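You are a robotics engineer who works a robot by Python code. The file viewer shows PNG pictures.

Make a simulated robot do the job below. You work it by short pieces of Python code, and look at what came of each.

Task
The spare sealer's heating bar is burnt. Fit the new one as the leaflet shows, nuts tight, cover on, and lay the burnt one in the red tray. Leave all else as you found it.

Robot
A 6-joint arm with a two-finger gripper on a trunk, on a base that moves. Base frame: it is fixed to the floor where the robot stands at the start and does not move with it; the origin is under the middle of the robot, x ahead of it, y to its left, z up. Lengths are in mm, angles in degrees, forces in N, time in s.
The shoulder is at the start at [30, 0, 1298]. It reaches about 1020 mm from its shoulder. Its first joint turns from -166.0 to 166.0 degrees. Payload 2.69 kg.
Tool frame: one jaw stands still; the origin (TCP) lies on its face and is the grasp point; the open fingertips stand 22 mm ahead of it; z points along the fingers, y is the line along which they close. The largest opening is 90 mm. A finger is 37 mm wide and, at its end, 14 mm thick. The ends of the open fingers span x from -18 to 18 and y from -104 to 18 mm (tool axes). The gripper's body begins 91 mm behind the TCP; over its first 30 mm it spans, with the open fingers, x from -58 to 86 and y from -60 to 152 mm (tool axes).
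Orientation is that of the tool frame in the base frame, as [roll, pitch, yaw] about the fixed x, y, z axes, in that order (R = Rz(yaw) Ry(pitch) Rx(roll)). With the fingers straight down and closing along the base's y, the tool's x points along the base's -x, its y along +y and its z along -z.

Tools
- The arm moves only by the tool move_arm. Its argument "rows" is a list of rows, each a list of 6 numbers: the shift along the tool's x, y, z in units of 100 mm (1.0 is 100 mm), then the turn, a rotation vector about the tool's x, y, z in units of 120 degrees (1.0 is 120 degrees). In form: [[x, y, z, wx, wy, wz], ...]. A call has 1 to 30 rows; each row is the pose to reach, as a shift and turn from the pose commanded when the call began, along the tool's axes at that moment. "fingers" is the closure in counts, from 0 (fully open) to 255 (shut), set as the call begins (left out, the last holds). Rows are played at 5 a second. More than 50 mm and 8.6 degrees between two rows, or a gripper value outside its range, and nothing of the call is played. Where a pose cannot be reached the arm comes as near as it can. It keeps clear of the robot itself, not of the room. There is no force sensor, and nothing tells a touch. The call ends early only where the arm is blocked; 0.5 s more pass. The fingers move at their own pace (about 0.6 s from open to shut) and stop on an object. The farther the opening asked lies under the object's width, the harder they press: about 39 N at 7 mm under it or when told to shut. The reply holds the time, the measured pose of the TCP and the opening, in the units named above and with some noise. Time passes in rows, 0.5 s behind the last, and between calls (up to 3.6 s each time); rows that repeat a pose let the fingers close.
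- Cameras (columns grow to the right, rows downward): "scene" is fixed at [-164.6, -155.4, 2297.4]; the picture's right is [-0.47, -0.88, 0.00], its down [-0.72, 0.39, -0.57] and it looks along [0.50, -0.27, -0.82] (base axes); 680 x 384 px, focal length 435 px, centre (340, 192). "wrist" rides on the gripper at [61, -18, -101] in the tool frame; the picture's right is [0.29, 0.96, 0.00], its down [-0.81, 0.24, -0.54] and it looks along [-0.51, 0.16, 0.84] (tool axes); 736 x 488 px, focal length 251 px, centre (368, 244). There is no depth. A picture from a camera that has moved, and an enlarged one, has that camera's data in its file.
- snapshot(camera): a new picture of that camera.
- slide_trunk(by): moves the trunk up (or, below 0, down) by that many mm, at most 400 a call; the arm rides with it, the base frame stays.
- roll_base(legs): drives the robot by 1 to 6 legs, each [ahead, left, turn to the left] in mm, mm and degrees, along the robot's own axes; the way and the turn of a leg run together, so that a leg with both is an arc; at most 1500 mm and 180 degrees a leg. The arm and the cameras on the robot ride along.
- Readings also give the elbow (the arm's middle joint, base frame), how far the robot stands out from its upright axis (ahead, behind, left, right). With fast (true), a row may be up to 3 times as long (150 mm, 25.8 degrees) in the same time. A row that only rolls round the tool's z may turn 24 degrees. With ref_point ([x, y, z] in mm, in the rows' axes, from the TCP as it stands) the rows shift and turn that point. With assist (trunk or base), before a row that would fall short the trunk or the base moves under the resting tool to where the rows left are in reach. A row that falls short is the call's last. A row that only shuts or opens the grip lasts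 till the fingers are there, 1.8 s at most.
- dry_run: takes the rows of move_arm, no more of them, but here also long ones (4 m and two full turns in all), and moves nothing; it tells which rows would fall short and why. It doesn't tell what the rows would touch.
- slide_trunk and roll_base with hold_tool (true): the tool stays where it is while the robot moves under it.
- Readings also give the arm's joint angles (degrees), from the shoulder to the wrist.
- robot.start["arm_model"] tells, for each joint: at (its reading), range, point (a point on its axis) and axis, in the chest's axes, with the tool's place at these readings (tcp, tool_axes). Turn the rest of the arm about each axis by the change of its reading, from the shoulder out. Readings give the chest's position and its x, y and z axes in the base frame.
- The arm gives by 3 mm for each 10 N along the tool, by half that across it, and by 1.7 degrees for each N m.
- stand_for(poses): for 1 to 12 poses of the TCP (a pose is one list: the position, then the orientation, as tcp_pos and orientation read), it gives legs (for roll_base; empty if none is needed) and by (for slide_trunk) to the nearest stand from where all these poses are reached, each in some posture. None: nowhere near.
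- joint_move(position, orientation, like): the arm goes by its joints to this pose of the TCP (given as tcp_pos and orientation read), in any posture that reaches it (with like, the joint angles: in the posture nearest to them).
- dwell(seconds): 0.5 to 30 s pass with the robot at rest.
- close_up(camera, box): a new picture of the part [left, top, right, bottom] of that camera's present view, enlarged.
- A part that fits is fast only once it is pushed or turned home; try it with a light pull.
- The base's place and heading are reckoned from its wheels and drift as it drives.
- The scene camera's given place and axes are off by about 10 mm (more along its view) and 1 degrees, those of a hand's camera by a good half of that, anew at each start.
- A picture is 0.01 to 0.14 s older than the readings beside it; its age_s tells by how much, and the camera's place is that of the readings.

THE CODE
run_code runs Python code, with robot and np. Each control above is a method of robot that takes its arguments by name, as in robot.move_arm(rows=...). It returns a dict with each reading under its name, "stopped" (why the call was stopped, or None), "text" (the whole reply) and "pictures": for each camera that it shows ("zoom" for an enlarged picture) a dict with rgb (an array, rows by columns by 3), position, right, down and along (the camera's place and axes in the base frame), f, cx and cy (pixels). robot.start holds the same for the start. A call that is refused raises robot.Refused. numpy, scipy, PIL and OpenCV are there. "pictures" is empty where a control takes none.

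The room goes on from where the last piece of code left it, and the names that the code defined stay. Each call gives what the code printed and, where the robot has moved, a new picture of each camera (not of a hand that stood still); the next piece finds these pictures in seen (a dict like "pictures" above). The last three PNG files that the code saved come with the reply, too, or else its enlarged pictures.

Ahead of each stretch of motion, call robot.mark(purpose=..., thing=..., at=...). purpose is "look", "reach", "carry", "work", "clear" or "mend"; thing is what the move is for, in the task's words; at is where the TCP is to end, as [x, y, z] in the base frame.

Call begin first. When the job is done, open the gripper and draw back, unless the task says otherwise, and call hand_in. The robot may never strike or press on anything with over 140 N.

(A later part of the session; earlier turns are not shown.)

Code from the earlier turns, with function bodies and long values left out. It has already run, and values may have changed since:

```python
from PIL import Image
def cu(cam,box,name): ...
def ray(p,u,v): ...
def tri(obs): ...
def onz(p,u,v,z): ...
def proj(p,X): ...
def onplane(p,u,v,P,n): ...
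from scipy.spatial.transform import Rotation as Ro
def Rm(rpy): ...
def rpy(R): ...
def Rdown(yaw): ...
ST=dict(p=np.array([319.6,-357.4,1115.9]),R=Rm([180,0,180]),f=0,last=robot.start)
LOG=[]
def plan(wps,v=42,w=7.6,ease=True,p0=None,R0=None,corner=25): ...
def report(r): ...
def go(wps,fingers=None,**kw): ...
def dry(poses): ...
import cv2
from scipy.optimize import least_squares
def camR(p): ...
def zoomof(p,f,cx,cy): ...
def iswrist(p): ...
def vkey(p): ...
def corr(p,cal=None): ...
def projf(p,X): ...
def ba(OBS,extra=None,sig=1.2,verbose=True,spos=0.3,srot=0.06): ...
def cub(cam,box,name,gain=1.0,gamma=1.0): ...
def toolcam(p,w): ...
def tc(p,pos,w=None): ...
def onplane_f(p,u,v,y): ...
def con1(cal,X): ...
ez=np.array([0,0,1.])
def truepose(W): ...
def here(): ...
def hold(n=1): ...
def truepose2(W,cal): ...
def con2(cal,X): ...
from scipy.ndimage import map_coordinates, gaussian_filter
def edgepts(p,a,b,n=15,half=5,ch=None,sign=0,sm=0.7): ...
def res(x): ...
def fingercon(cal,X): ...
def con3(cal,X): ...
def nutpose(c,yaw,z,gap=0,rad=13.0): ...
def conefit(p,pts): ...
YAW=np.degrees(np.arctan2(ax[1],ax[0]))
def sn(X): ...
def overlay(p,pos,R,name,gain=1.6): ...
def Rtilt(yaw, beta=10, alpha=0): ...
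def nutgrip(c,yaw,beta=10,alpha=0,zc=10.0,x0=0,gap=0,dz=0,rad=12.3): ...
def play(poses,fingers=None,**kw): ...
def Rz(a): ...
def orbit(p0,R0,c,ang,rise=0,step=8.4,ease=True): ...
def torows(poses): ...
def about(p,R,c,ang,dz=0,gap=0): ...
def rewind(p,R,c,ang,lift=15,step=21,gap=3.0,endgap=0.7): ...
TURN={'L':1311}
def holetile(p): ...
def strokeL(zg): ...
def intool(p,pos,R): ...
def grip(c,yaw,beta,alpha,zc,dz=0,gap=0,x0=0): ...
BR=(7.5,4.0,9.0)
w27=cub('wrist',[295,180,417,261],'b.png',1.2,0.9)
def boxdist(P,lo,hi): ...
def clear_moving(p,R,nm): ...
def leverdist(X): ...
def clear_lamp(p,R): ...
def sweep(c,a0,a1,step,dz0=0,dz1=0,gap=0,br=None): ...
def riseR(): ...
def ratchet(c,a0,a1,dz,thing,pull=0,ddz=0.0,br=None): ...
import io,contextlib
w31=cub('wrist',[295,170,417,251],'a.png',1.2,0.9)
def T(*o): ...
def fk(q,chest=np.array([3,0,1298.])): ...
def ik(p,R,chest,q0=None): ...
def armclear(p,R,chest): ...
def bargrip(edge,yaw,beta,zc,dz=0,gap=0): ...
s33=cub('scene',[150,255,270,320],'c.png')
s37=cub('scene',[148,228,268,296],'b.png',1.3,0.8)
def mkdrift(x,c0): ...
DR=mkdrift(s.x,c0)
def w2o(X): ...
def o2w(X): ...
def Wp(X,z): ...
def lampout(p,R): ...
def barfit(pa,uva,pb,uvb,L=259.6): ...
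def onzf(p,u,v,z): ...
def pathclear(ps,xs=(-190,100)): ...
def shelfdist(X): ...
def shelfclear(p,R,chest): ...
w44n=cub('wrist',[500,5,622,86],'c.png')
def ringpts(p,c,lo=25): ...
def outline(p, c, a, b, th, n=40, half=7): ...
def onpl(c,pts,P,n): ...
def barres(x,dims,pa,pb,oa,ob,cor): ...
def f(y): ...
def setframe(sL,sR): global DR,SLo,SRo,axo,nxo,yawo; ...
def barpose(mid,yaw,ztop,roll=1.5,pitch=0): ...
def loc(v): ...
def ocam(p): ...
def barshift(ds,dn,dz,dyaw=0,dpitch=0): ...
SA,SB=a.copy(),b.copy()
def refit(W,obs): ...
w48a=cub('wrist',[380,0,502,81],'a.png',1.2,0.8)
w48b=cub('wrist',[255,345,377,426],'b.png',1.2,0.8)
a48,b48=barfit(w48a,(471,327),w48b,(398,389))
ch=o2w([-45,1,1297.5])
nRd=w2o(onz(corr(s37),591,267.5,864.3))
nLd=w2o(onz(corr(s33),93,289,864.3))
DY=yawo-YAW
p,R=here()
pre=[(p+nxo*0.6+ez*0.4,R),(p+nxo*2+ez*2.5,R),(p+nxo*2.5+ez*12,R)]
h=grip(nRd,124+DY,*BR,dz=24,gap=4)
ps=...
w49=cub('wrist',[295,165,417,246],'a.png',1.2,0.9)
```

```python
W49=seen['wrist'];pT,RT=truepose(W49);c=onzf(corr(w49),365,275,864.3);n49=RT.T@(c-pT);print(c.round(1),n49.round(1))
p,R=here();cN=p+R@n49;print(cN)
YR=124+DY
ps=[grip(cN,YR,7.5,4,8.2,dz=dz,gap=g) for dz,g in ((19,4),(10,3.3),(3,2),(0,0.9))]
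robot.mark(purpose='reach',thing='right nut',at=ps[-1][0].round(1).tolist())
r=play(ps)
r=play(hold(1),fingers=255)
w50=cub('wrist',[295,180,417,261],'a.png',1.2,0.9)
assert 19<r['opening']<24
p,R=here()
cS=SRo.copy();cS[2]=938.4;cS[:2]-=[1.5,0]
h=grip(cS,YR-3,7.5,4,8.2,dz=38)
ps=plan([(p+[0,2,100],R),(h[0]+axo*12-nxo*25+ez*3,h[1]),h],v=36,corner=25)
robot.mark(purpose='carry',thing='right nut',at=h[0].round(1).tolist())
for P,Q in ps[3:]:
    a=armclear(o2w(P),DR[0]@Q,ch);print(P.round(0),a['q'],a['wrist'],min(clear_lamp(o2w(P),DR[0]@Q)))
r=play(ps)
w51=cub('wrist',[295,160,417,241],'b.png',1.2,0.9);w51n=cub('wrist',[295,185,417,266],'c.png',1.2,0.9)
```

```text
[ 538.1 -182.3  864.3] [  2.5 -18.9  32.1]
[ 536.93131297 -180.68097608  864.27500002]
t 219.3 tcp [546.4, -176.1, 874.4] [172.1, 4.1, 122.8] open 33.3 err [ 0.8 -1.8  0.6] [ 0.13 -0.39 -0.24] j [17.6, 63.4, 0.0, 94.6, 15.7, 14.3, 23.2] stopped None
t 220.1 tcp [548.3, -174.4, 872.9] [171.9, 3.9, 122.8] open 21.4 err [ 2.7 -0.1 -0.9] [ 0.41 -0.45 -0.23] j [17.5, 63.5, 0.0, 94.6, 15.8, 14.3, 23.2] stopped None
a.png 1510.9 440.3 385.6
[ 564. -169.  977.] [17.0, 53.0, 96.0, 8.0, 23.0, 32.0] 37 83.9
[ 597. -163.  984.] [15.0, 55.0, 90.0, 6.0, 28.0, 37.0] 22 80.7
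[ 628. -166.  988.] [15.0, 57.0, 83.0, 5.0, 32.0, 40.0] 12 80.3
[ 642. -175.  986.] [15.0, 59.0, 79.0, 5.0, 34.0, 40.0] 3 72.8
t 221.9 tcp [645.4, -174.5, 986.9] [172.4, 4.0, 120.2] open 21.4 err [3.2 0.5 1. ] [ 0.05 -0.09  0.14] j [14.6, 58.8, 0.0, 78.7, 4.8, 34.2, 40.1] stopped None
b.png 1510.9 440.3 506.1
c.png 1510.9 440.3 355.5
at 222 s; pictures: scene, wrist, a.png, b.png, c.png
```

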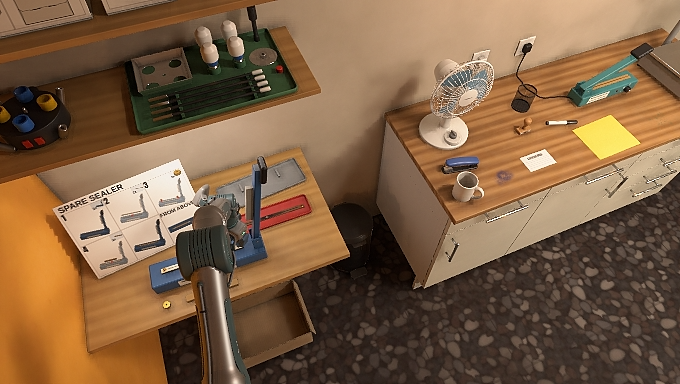

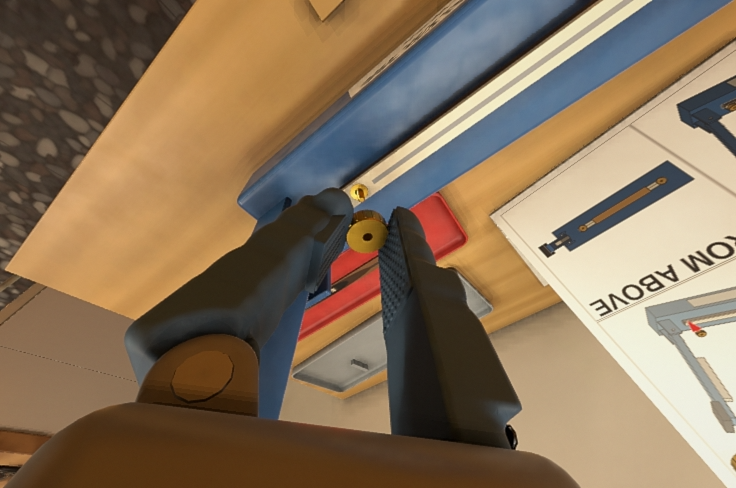

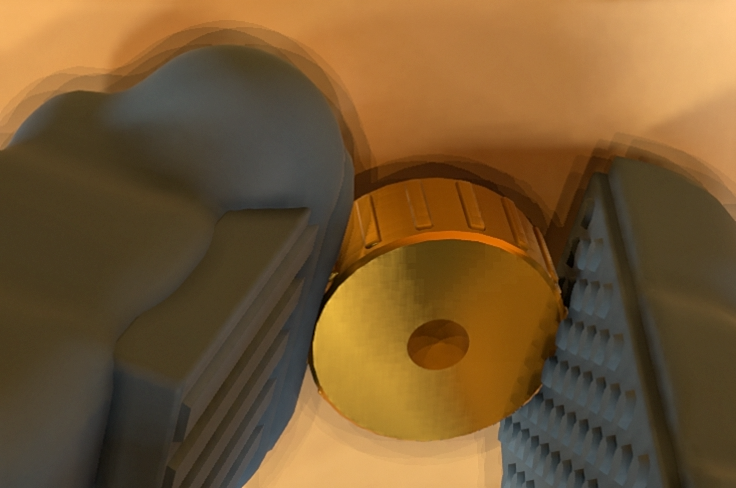

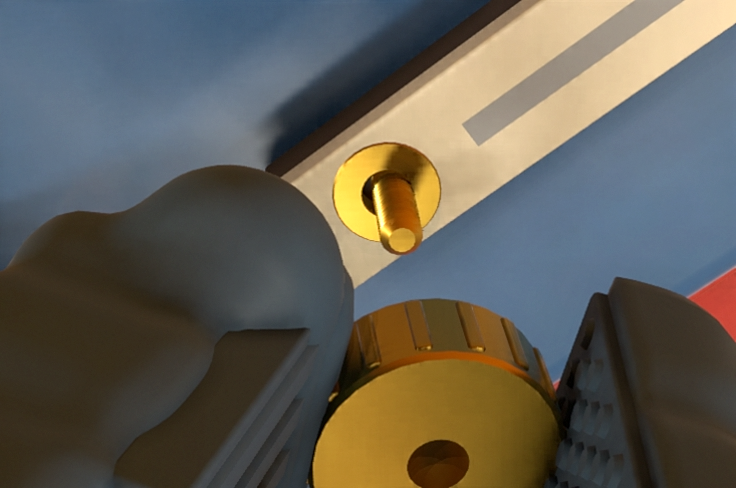

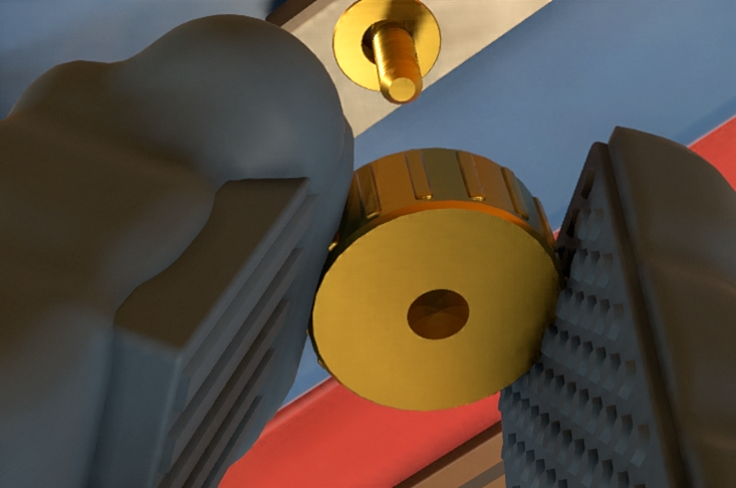

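```python
W51=seen['wrist'];pT,RT=truepose(W51);rd=np.array(LOG[-1]['tcp_pos'])
oe=outline(w51,(386,192),54,50,0,half=5);print(oe[1])
def circfit(p,pts,r,z0):
    c=corr(p)
    def f(x): X=onpl(c,pts,x,ez);return np.linalg.norm(X-x,axis=1)-r
    s=least_squares(f,onzf(c,*pts.mean(0),z0),loss='soft_l1',f_scale=0.08);return s.x
pts=oe[0];pts=pts[~((pts[:,0]>372)&(pts[:,0]<432)&(pts[:,1]>215))]
E3=circfit(w51,pts,6.44,924.7);print('eyelet',E3.round(2),'TCP vision',pT.round(1),'reading',rd)
zbar=(E3[2]*2+924.7+(pT[2]-rd[2]))/3
st=onzf(corr(w51),402,240,zbar+10.8)
nu=onzf(corr(w51n),438,314,pT[2]-8.7);ntool=RT.T@(nu-pT)
print('stud',st.round(2),'nut',nu.round(2),'in tool',ntool.round(2),'offset',(st-nu).round(2))
# the same measure in the picture taken just after lifting it off
p31,R31=truepose(w31);print('then',(onzf(corr(w31),406,229,924.7+p31[2]-969.8)-onzf(corr(w31),437,405,p31[2]-8.7)).round(2))
```

```text
(array([387.7, 192.9]), 50.7, 53.2, np.float64(81.7))
eyelet [ 637.03 -181.43  922.92] TCP vision [ 644.6 -176.4  986.8] reading [ 645.4 -174.5  986.9]
stud [ 637.68 -181.17  934.29] nut [ 636.73 -181.46  978.15] in tool [  0.18 -10.49   7.36] offset [  0.95   0.28 -43.85]
then [  2.31  -1.26 -36.4 ]
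at 222 s; pictures: none, as the robot has not moved
```

```python
p,R=here();dxy=np.array([0.8,0.3,0])
ps=[(p+dxy*0.5-ez*5,R),(p+dxy-ez*14,R),(p+dxy-ez*22,R),(p+dxy-ez*25.5,R)]
robot.mark(purpose='carry',thing='right nut',at=ps[-1][0].round(1).tolist())
r=play(ps)
w52=cub('wrist',[295,160,417,241],'a.png',1.2,0.9)
s52=cub('scene',[205,180,285,260],'c.png',1.5,0.7)
```

```text
t 223.2 tcp [644.7, -175.3, 961.4] [172.3, 4.1, 120.1] open 21.4 err [ 1.7 -0.6  1. ] [ 0.01 -0.22  0.05] j [14.6, 61.4, 0.0, 77.9, 5.0, 32.3, 39.8] stopped None
a.png 1510.9 440.3 506.1
c.png 2089.7 796.0 57.6
at 223 s; pictures: scene, wrist, a.png, c.png
```

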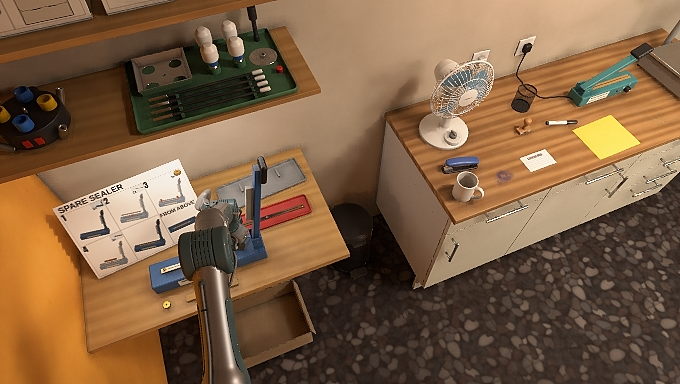

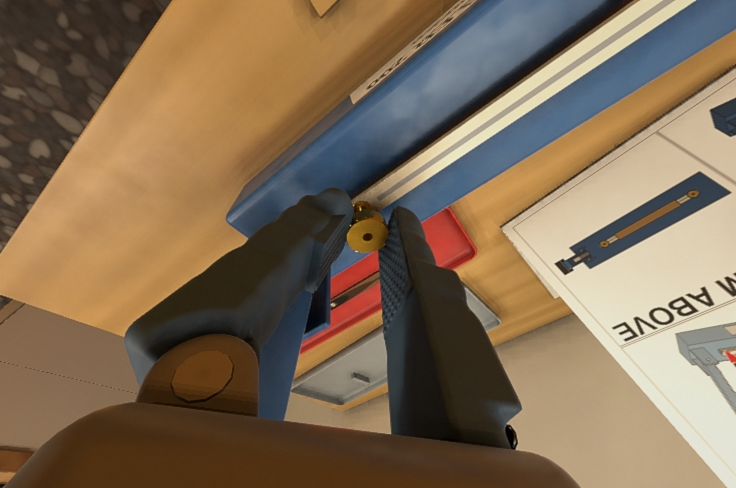

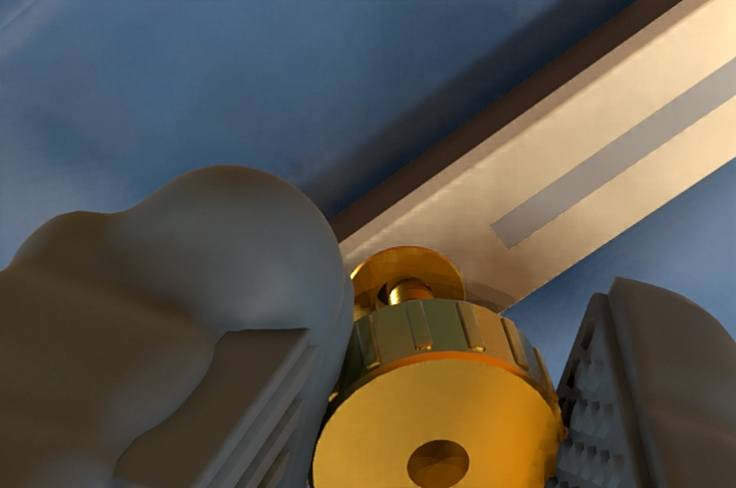

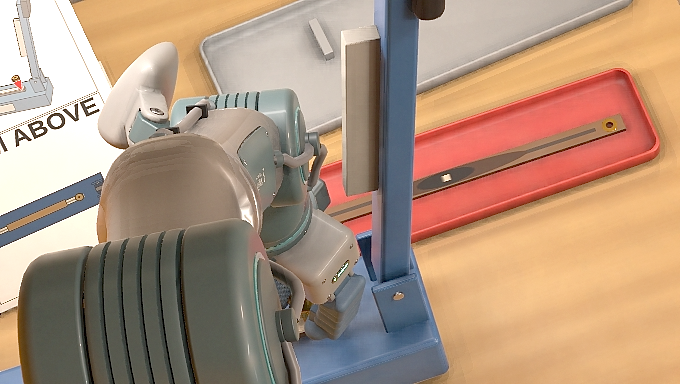

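```python
W52=seen['wrist'];p2,R2=truepose(W52);rd2=np.array(LOG[-1]['tcp_pos'])
z2=zbar-pT[2]+p2[2]+(rd[2]-rd2[2])
m1=np.mean([onzf(corr(w51),u,v,zbar-0.2) for u,v in [(462,124),(479,146)]],0);m2=np.mean([onzf(corr(w52),u,v,z2-0.2) for u,v in [(490,226),(509,249)]],0)
st2=st+(m2-m1);nu2=p2+R2@ntool;off2=st2-nu2;print(off2.round(2),'eyelet check',proj(corr(w52),onzf(corr(w51),387.7,142.5,zbar)+m2-m1))
p,R=here();dxy=np.r_[off2[:2],0]
if np.linalg.norm(dxy)<3:
    ps=[(p+dxy*0.9-ez*0.8,R),(p+dxy*0.9-ez*2.5,R),(p+dxy*0.9-ez*4.5,R),(p+dxy*0.9-ez*6.5,R),(p+dxy*0.9-ez*8.5,R)]
    robot.mark(purpose='carry',thing='right nut',at=ps[-1][0].round(1).tolist())
    r=play(ps)
w53=cub('wrist',[295,160,417,241],'a.png',1.2,0.9)
```

```text
[  0.71   0.07 -18.35] eyelet check [406.2 246.6]
t 224.5 tcp [644.7, -175.6, 953.2] [172.3, 4.1, 120.1] open 21.4 err [ 1.1 -1.   1.3] [ 0.01 -0.22  0.05] j [14.6, 62.3, 0.0, 77.5, 5.1, 31.8, 39.8] stopped None
a.png 1510.9 440.3 506.1
at 224 s; pictures: scene, wrist, a.png
```

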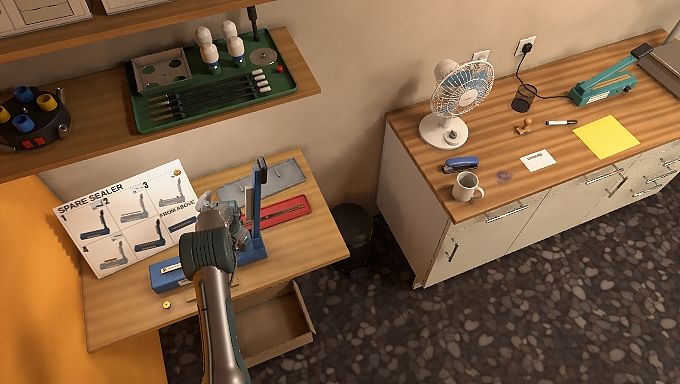

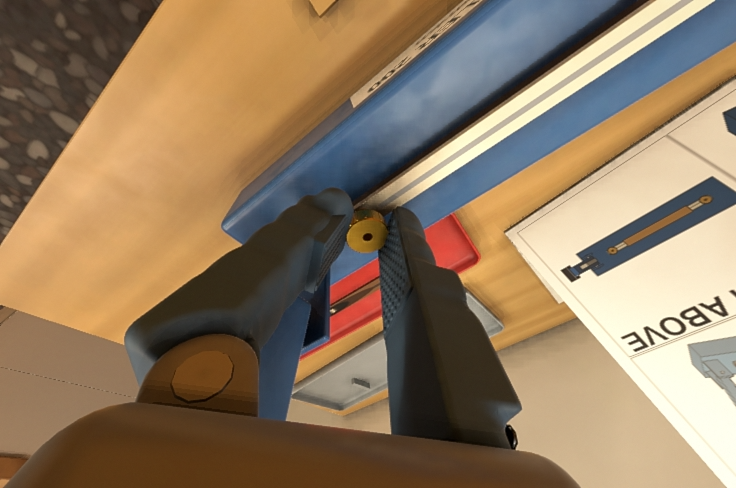

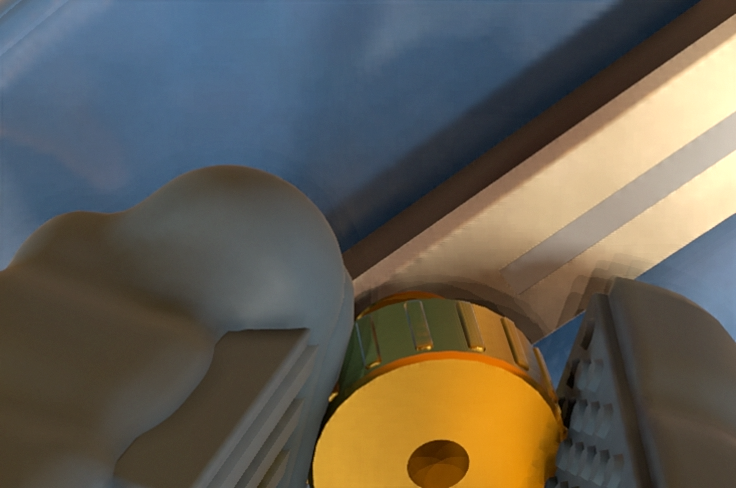

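```python
p,R=here();cR=p+R@np.array([0.1,-10.7,7.4]);print(cR)
A0,A1=28+DY,124+DY
robot.mark(purpose='work',thing='right nut',at=(p-ez*4.2).round(1).tolist())
r=play([(p-ez*2,R),(p-ez*4.2,R)])
p,R=here();y_now=YR-3
ps=orbit(p,R,cR,A0-y_now,-0.2)
robot.mark(purpose='work',thing='right nut',at=ps[-1][0].round(1).tolist())
r=play(ps);TURN['Ron']=y_now-A0
w54=cub('wrist',[295,180,417,261],'a.png',1.2,0.9)
s54=cub('scene',[195,160,295,260],'c.png',1.5,0.7)
```

```text
[ 635.54786862 -179.88095417  943.22331062]
t 225.0 tcp [644.6, -174.8, 949.2] [172.2, 4.1, 120.1] open 21.4 err [ 1.  -0.2  1.5] [ 0.06 -0.31  0.05] j [14.6, 62.6, 0.0, 77.2, 5.3, 31.7, 39.6] stopped None
t 228.1 tcp [641.4, -188.4, 949.1] [172.6, 3.7, 27.2] open 21.4 err [ 1.  -0.2  1.6] [ 0.23 -0.22  0.13] j [12.0, 65.6, 0.0, 70.1, -12.0, 42.6, 148.3] stopped None
a.png 1510.9 440.3 385.6
c.png 1671.8 704.8 122.9
at 228 s; pictures: scene, wrist, a.png, c.png
```

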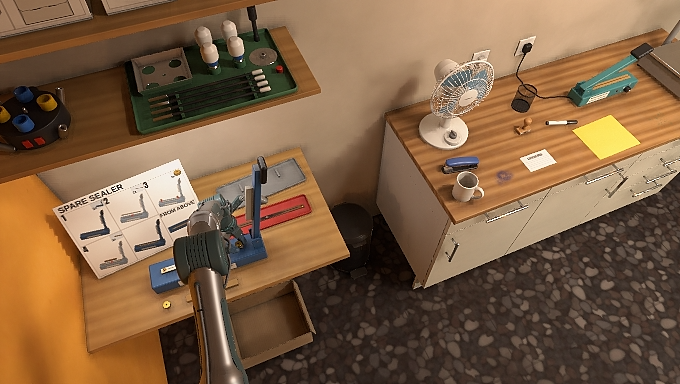

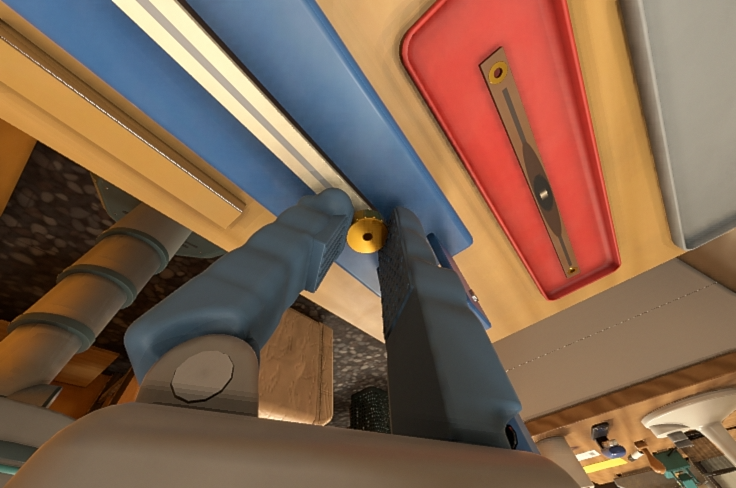

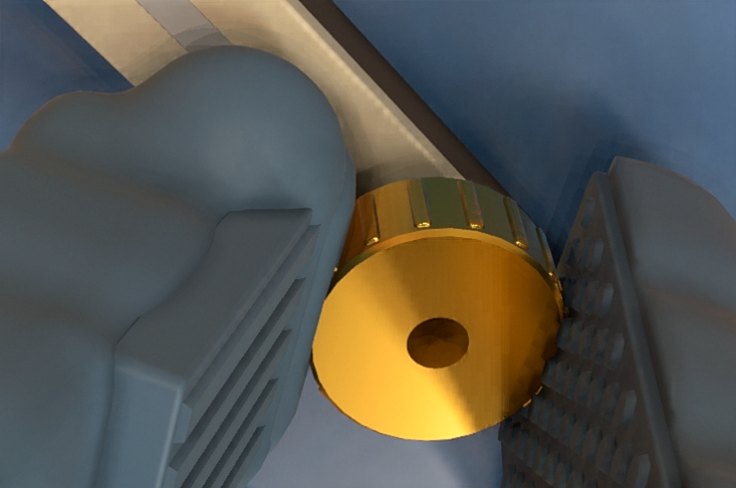

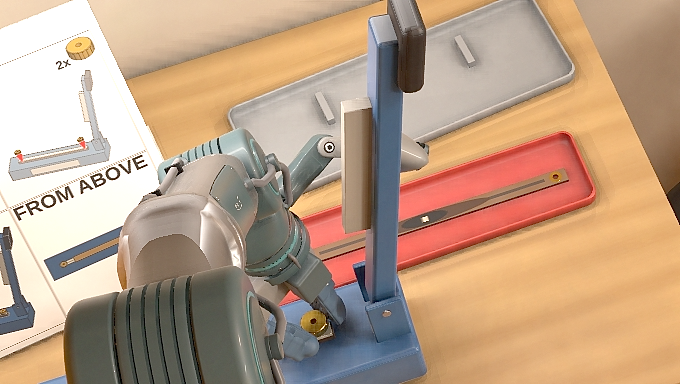

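```python
cR=np.array([635.6,-179.9,937.1]);tiles=[]
def tighten(n,press=0.0,zc=None):
    for k in range(n):
        left=max(0,1490-TURN['Ron'])/360*0.62
        z=zc or 9.0-min(1.0,left/2.2)
        with contextlib.redirect_stdout(io.StringIO()):
            r=ratchet(cR,A1,A0,left,'right nut',ddz=-0.2-press,br=(7.5,4,z))
        TURN['Ron']+=96;e=np.array(r['tcp_pos'])-ST['p'];er=np.degrees(Ro.from_matrix(Rm(r['orientation'])@ST['R'].T).as_rotvec())
        print(round(TURN['Ron']),r['tcp_pos'],e.round(1),'yaw lag',er[2].round(2),r['opening'])
        w=robot.close_up(camera='wrist',box=[295,180,417,261])['pictures']['zoom'];tiles.append((np.clip(w['rgb'][150:400,345:535]/255*1.3,0,1)**0.7*255).astype(np.uint8))
        if not 19<r['opening']<24.5 or np.abs(e[:2]).max()>4.5 or abs(er[2])>0.7: print('odd');break
tighten(2,press=1.2);tighten(3)
Image.fromarray(np.hstack(tiles)).resize((190*len(tiles)*3//2,375),Image.BICUBIC).save('a.png')
```

```text
189 [642.3, -187.3, 949.3] [1.6 1.1 1.8] yaw lag -0.28 21.3
285 [642.1, -186.9, 949.6] [1.4 1.5 2.3] yaw lag -0.18 21.2
381 [642.4, -188.2, 949.8] [1.7 0.2 1.4] yaw lag 0.03 21.2
477 [642.1, -188.0, 948.6] [1.4 0.4 0.3] yaw lag 0.03 21.1
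573 [641.2, -187.7, 949.3] [0.5 0.7 1.1] yaw lag 0.02 21.3
at 253 s; pictures: scene, wrist, a.png
```

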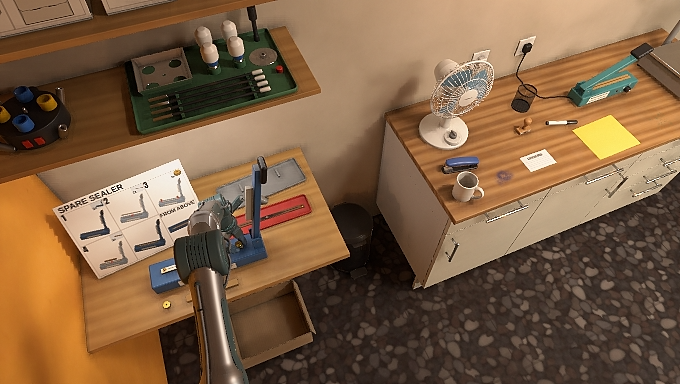

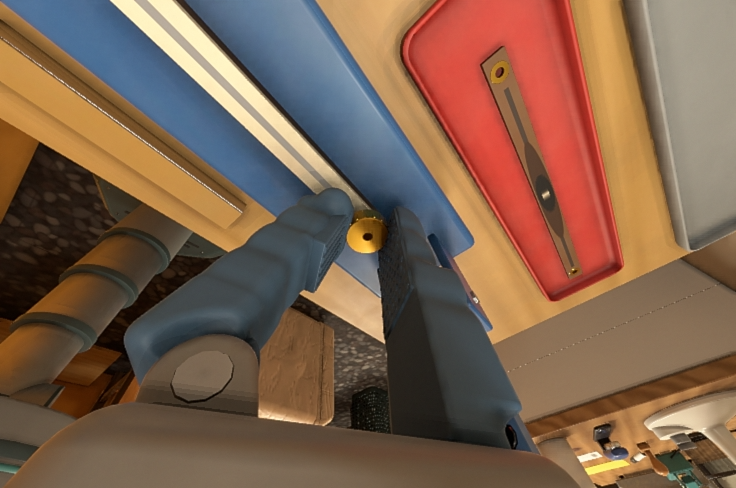

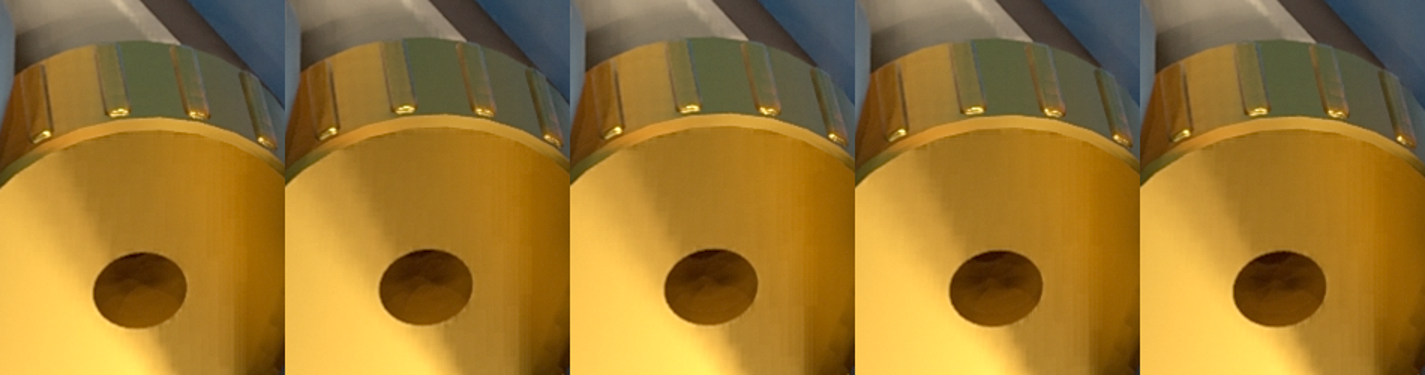

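```python
def enh(t):
    g=t[150:235,50:135].astype(float).mean(2);g=(g-g.min())/(np.percentile(g,35)-g.min());return cv2.resize((np.clip(g,0,1)*255).astype(np.uint8),None,fx=3.2,fy=3.2,interpolation=cv2.INTER_CUBIC)
def tl(p): return (np.clip(p['rgb'][150:400,345:535]/255*1.3,0,1)**0.7*255).astype(np.uint8)
Image.fromarray(np.vstack([np.hstack([enh(tl(w54))]+[enh(t) for t in tiles[:2]]),np.hstack([enh(t) for t in tiles[2:]])])).save('a.png')
```

```text
at 253 s; pictures: a.png
```

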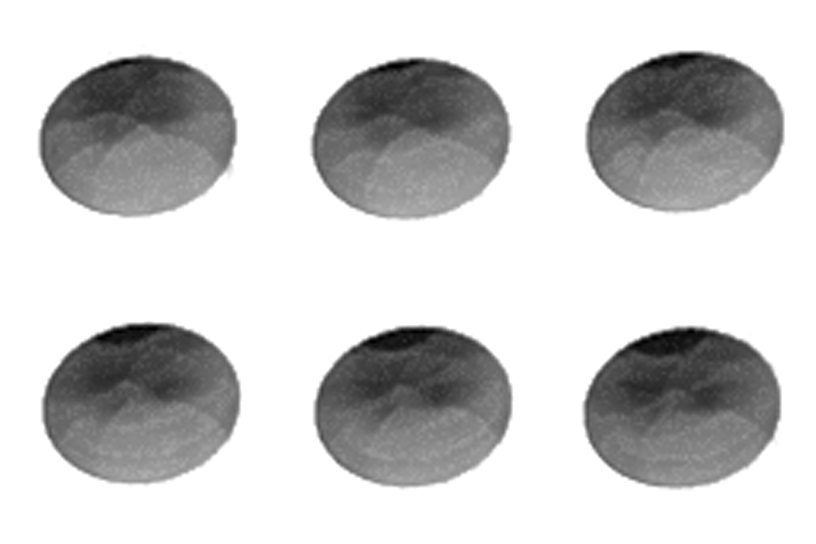

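```python
tiles=[];tighten(8)
Image.fromarray(np.vstack([np.hstack(tiles[:4]),np.hstack((tiles[4:]+[tiles[0]*0]*4)[:4])])).resize((190*6,750),Image.BICUBIC).save('a.png')
Image.fromarray(np.hstack([enh(t) for t in tiles[-3:]]+[enh(tl(w27))])).save('b.png')
```

```text
669 [643.2, -187.9, 948.8] [2.5 0.4 0.7] yaw lag -0.17 21.1
765 [641.5, -188.3, 948.6] [0.8 0.  0.6] yaw lag -0.09 20.7
861 [643.1, -188.8, 948.7] [ 2.4 -0.5  0.8] yaw lag -0.18 20.7
957 [642.1, -187.3, 948.3] [1.4 1.  0.5] yaw lag 0.13 21.0
1053 [641.8, -188.8, 947.8] [ 1.1 -0.5  0.1] yaw lag 0.02 21.1
1149 [641.2, -188.6, 948.6] [ 0.5 -0.3  1. ] yaw lag 0.12 20.7
1245 [641.8, -189.1, 948.8] [ 1.1 -0.8  1.2] yaw lag 0.31 20.8
1341 [642.6, -187.3, 949.7] [1.9 1.  2.2] yaw lag 0.22 20.7
at 295 s; pictures: scene, wrist, a.png, b.png
```

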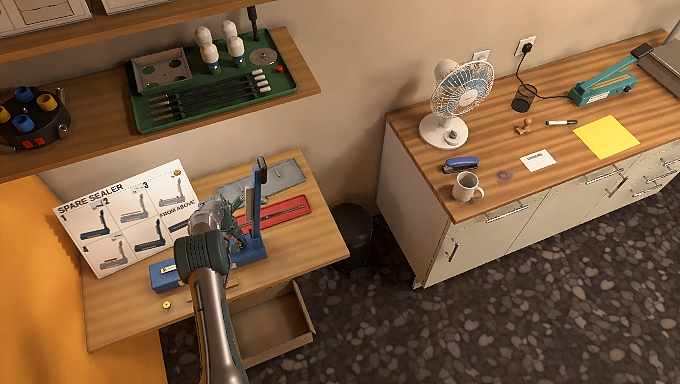

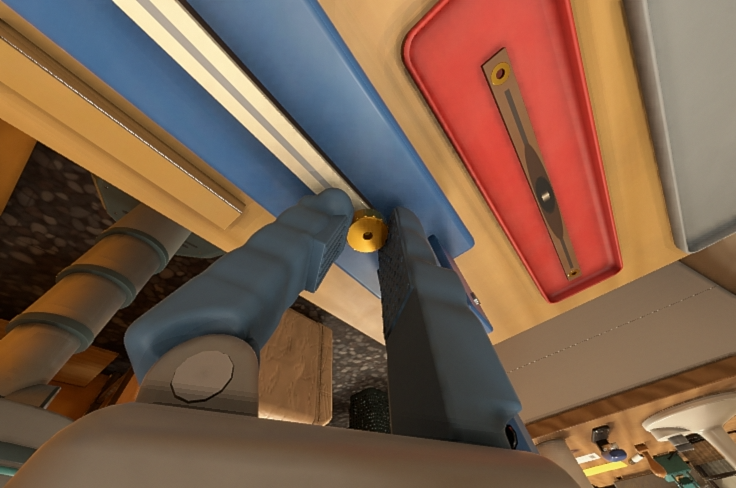

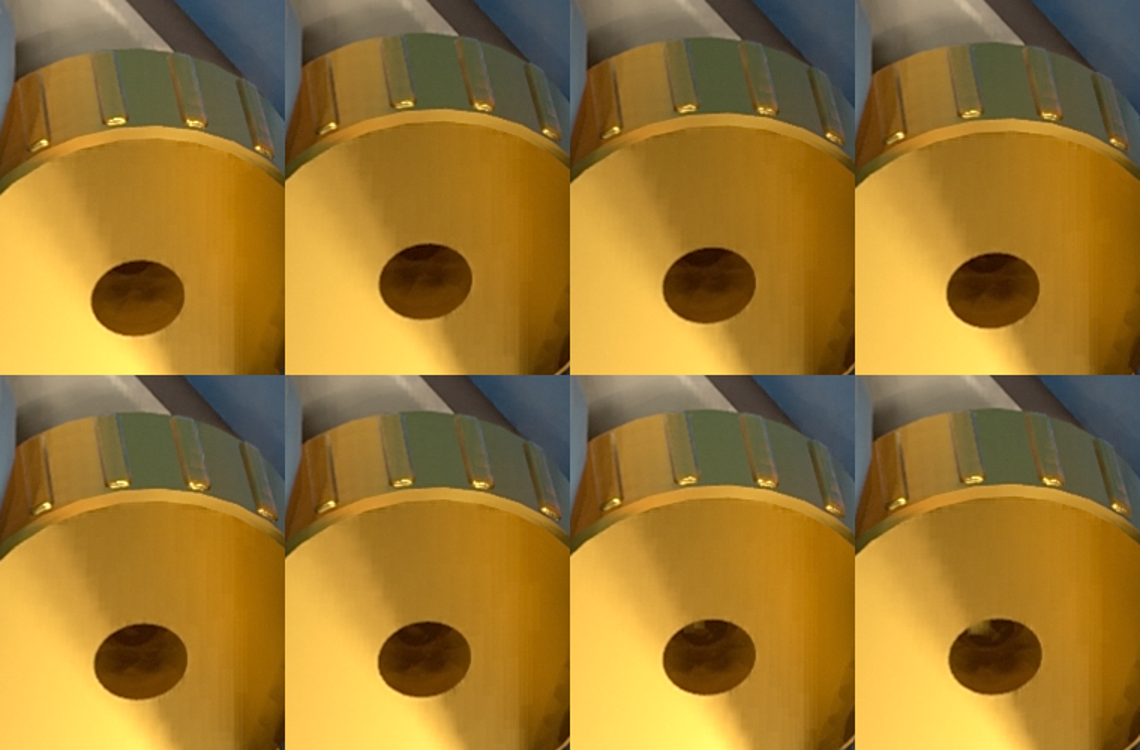

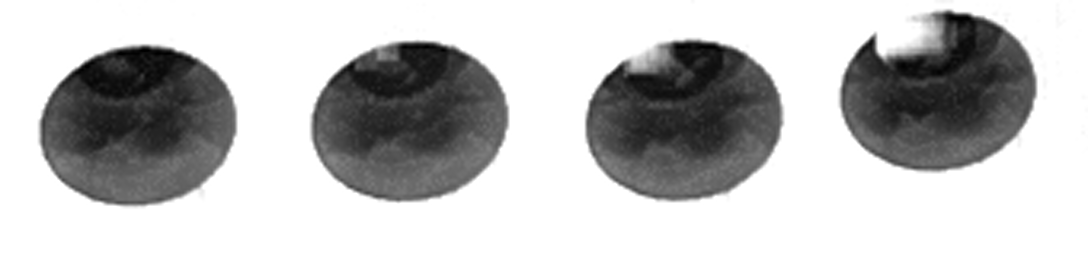

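```python
def knurl(p):
    # angle of the knurl pattern against the usual seated grip, from the bright rib ends
    g=p['rgb'].astype(float);b=gaussian_filter(g[...,0]+g[...,1],2);sub=b[300:400,380:490];t=(np.median(sub)+sub.min())/2
    ys,xs=np.nonzero(sub<t);u,v=xs.mean()+380,ys.mean()+300
    band=g[int(v-150):int(v-125),int(u-60):int(u+50)].mean(2).mean(0);return band-gaussian_filter(band,8)
def finalR(nhalf):
    out=[]
    for k in range(nhalf):
        br=(7.5,4,9.0);y=np.degrees(np.arctan2(ST['R'][1,0],ST['R'][0,0]))
        if abs(y-A0)<3:
            ps=[grip(cR,A0,*br,gap=0.8),grip(cR,A0,*br,dz=1,gap=2.0)]+sweep(cR,A0,A1,22,2,2,gap=3.2,br=br)
            ps[-1]=grip(cR,A1,*br,dz=0.5,gap=2.0);ps.append(grip(cR,A1,*br,gap=0.3))
            robot.mark(purpose='reach',thing='right nut',at=ps[-1][0].round(1).tolist())
            with contextlib.redirect_stdout(io.StringIO()): play(ps,fingers=163,fast=True)
            ps=[grip(cR,A1,*br)]*3+sweep(cR,A1,A1-48,8.4,br=br)
        else: ps=sweep(cR,A1-48,A0,8.4,br=br)
        robot.mark(purpose='work',thing='right nut',at=ps[-1][0].round(1).tolist())
        r=play(ps,fingers=255);TURN['Ron']+=48
        lag=np.degrees(Ro.from_matrix(Rm(r['orientation'])@ST['R'].T).as_rotvec())[2]
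        w=robot.close_up(camera='wrist',box=[295,180,417,261])['pictures']['zoom'];out.append(w)
        print(round(TURN['Ron']),'lag',lag.round(2))
        if abs(lag)>0.6 or r['opening']>21.9: break
    return out
ws=finalR(4)
Image.fromarray(np.hstack([tl(w) for w in ws])).resize((285*len(ws),375),Image.BICUBIC).save('a.png')
Image.fromarray(np.hstack([enh(tl(w)) for w in ws]+[enh(tl(w27))])).save('b.png')
```

```text
t 300.5 tcp [646.4, -182.3, 947.9] [172.4, 3.8, 75.2] open 21.0 err [ 1.2 -0.6  0.5] [ 0.17 -0.15  0.14] j [12.8, 63.6, 0.0, 75.4, -7.3, 33.5, 96.5] stopped None
1389 lag 0.14
t 302.2 tcp [642.4, -188.9, 948.3] [172.6, 4.0, 27.3] open 21.0 err [ 1.7 -0.7  0.9] [0.09 0.05 0.23] j [12.0, 65.9, 0.0, 69.9, -12.0, 42.8, 148.1] stopped None
1437 lag 0.23
t 307.4 tcp [646.1, -183.0, 948.1] [172.7, 4.0, 75.4] open 21.1 err [ 0.9 -1.3  0.7] [0.05 0.19 0.32] j [12.8, 63.7, 0.0, 75.2, -7.3, 33.8, 96.2] stopped None
1485 lag 0.32
t 309.2 tcp [642.2, -187.9, 946.2] [172.6, 3.9, 27.3] open 20.9 err [ 1.5  0.3 -1.2] [ 0.13 -0.04  0.23] j [12.0, 66.0, 0.0, 69.7, -12.0, 42.8, 147.9] stopped None
1533 lag 0.23
at 309 s; pictures: scene, wrist, a.png, b.png
```

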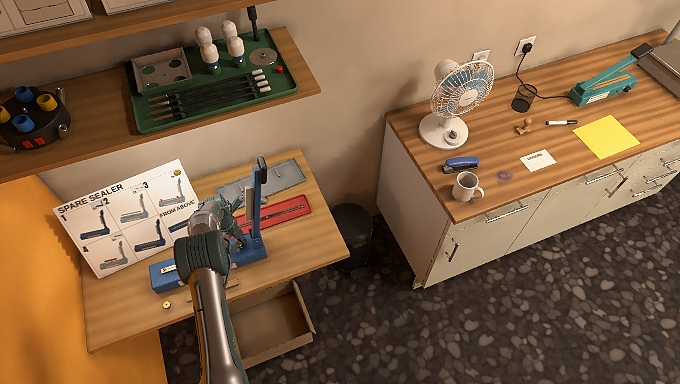

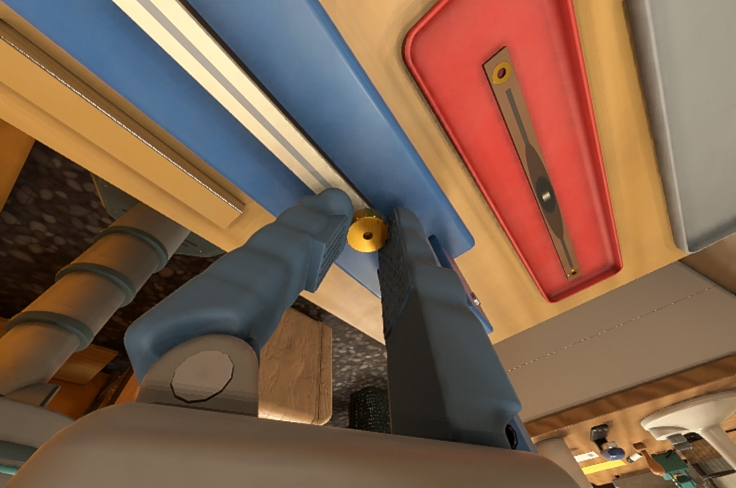

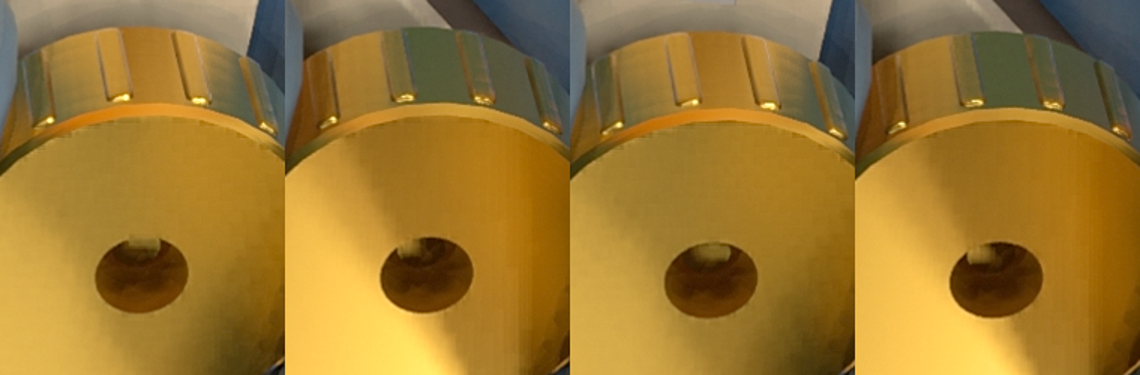

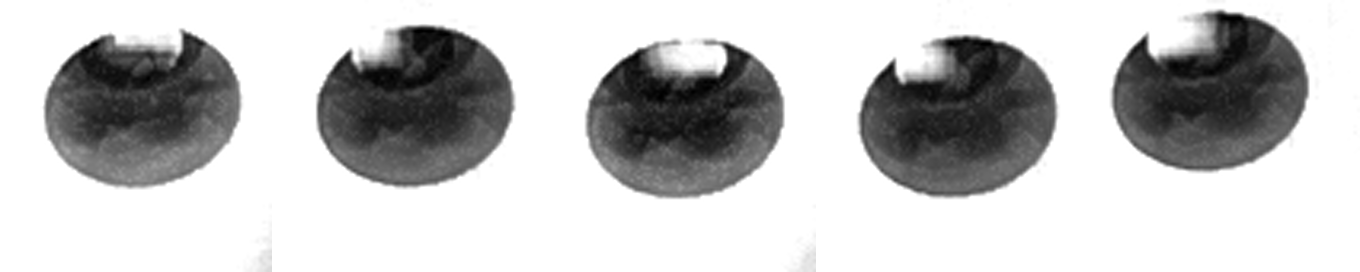

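```python
ws=finalR(2)
Image.fromarray(np.hstack([tl(w) for w in ws])).resize((285*len(ws),375),Image.BICUBIC).save('a.png')
Image.fromarray(np.hstack([enh(tl(w)) for w in ws]+[enh(tl(w27))])).save('b.png')
```

```text
t 314.8 tcp [646.8, -183.7, 948.7] [172.5, 4.1, 75.4] open 20.9 err [ 1.6 -2.   1.3] [-0.1   0.03  0.33] j [12.8, 63.5, 0.0, 75.5, -7.5, 33.5, 96.5] stopped None
1581 lag 0.33
t 316.6 tcp [641.1, -188.6, 948.9] [172.5, 4.1, 27.6] open 20.9 err [ 0.4 -0.4  1.5] [-0.05  0.09  0.53] j [11.9, 65.9, 0.0, 69.8, -12.2, 42.8, 147.9] stopped None
1629 lag 0.53
at 317 s; pictures: scene, wrist, a.png, b.png
```

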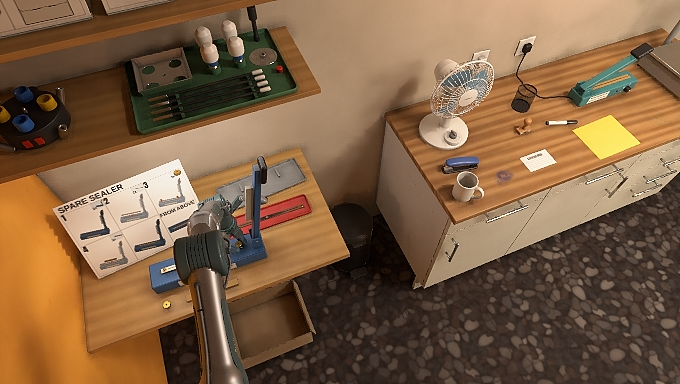

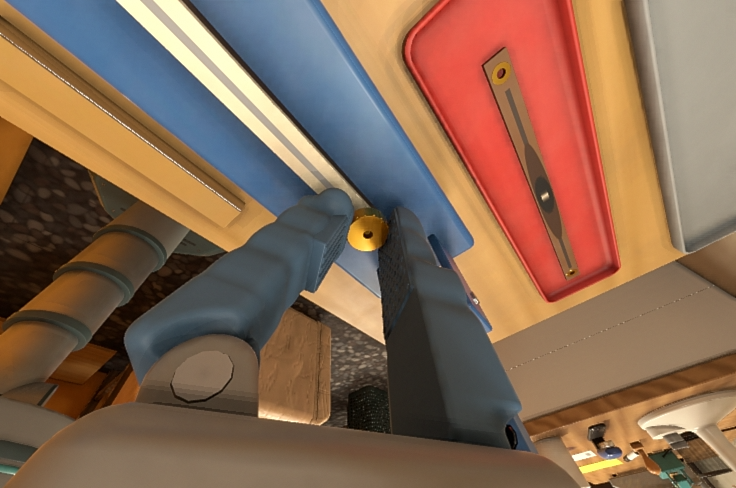

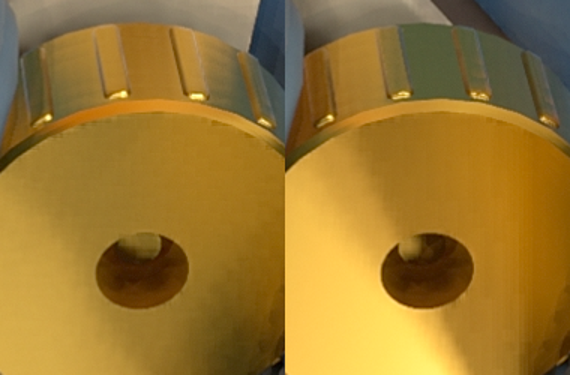

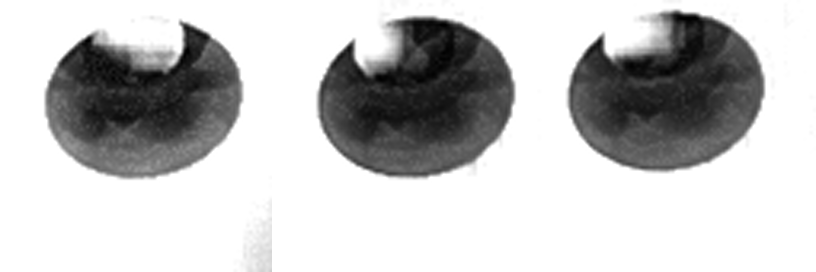

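```python
br=(7.5,4,9.0);B1=A0+72
ps=[grip(cR,A0,*br,gap=0.8),grip(cR,A0,*br,dz=1,gap=2.0)]+sweep(cR,A0,B1,22,2,2,gap=3.2,br=br)
ps[-1]=grip(cR,B1,*br,dz=0.5,gap=2.0);ps.append(grip(cR,B1,*br,gap=0.3))
robot.mark(purpose='reach',thing='right nut',at=ps[-1][0].round(1).tolist())
play(ps,fingers=163,fast=True)
ws=[robot.close_up(camera='wrist',box=[295,180,417,261])['pictures']['zoom']]
y=B1
for k in range(2):
    ps=([grip(cR,B1,*br)]*3 if k==0 else [])+sweep(cR,y,y-16,8.4,br=br);y-=16
    robot.mark(purpose='work',thing='right nut',at=ps[-1][0].round(1).tolist())
    r=play(ps,fingers=255);TURN['Ron']+=16
    lag=np.degrees(Ro.from_matrix(Rm(r['orientation'])@ST['R'].T).as_rotvec())[2]
    ws.append(robot.close_up(camera='wrist',box=[295,180,417,261])['pictures']['zoom'])
    if lag>0.9: break
Image.fromarray(np.hstack([w['rgb'][140:450,280:600] for w in ws])).save('a.png');print(y)
```

```text
t 318.7 tcp [648.4, -178.3, 948.9] [172.2, 4.1, 99.4] open 32.8 err [ 3.  -0.7  1.5] [-0.05 -0.31  0.35] j [13.6, 62.9, 0.0, 76.8, -1.0, 31.3, 66.4] stopped None
t 320.8 tcp [647.3, -181.7, 948.9] [172.5, 4.0, 83.1] open 21.9 err [ 2.  -1.3  1.5] [-0.    0.    0.03] j [13.1, 63.3, 0.0, 75.9, -5.4, 32.6, 86.7] stopped None
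t 321.6 tcp [646.1, -183.4, 947.8] [172.6, 4.1, 67.8] open 20.9 err [ 1.3 -0.4  0.4] [-0.05  0.13  0.73] j [12.6, 63.9, 0.0, 74.5, -8.9, 35.0, 105.2] stopped None
67.06737238899731
at 322 s; pictures: scene, wrist, a.png
```

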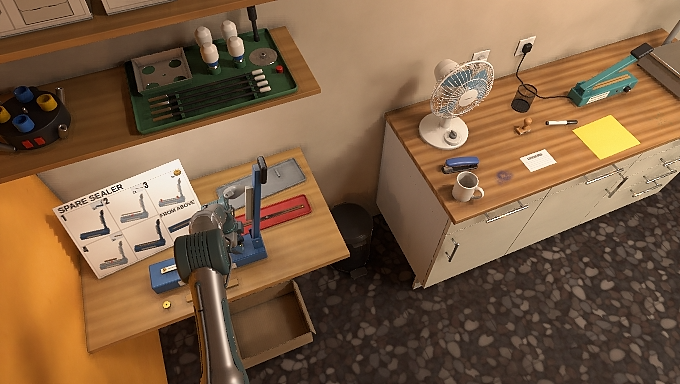

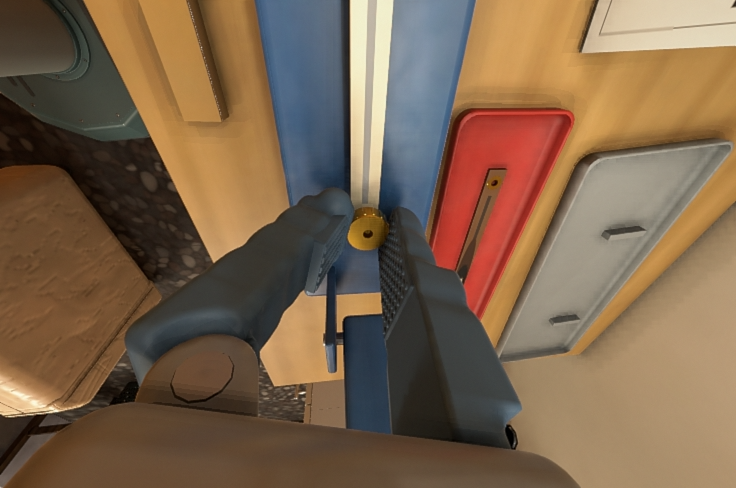

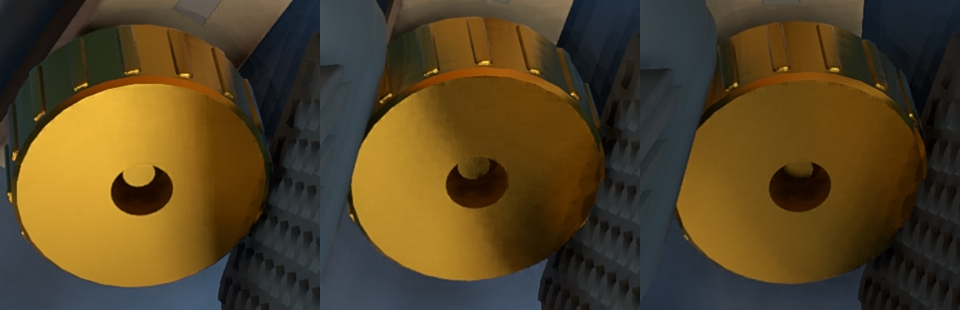

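```python
ps=sweep(cR,y,y-10,8.4,br=br);y-=10
robot.mark(purpose='work',thing='right nut',at=ps[-1][0].round(1).tolist())
r=play(ps);ws.append(robot.close_up(camera='wrist',box=[295,180,417,261])['pictures']['zoom'])
Image.fromarray(np.hstack([(np.clip(w['rgb'][140:450,280:600]/255*1.4,0,1)**0.8*255).astype(np.uint8) for w in ws[-2:]])).resize((1280,620),Image.BICUBIC).save('a.png')
s55=cub('scene',[148,228,268,296],'b.png',1.2,0.9)
```

```text
t 322.6 tcp [645.6, -184.2, 948.6] [172.5, 3.9, 57.5] open 20.9 err [1.4 0.4 1.2] [ 0.08 -0.05  0.43] j [12.4, 64.3, 0.0, 73.7, -10.2, 36.5, 116.7] stopped None
b.png 2458.5 1085.4 -203.3
at 323 s; pictures: scene, wrist, a.png, b.png
```

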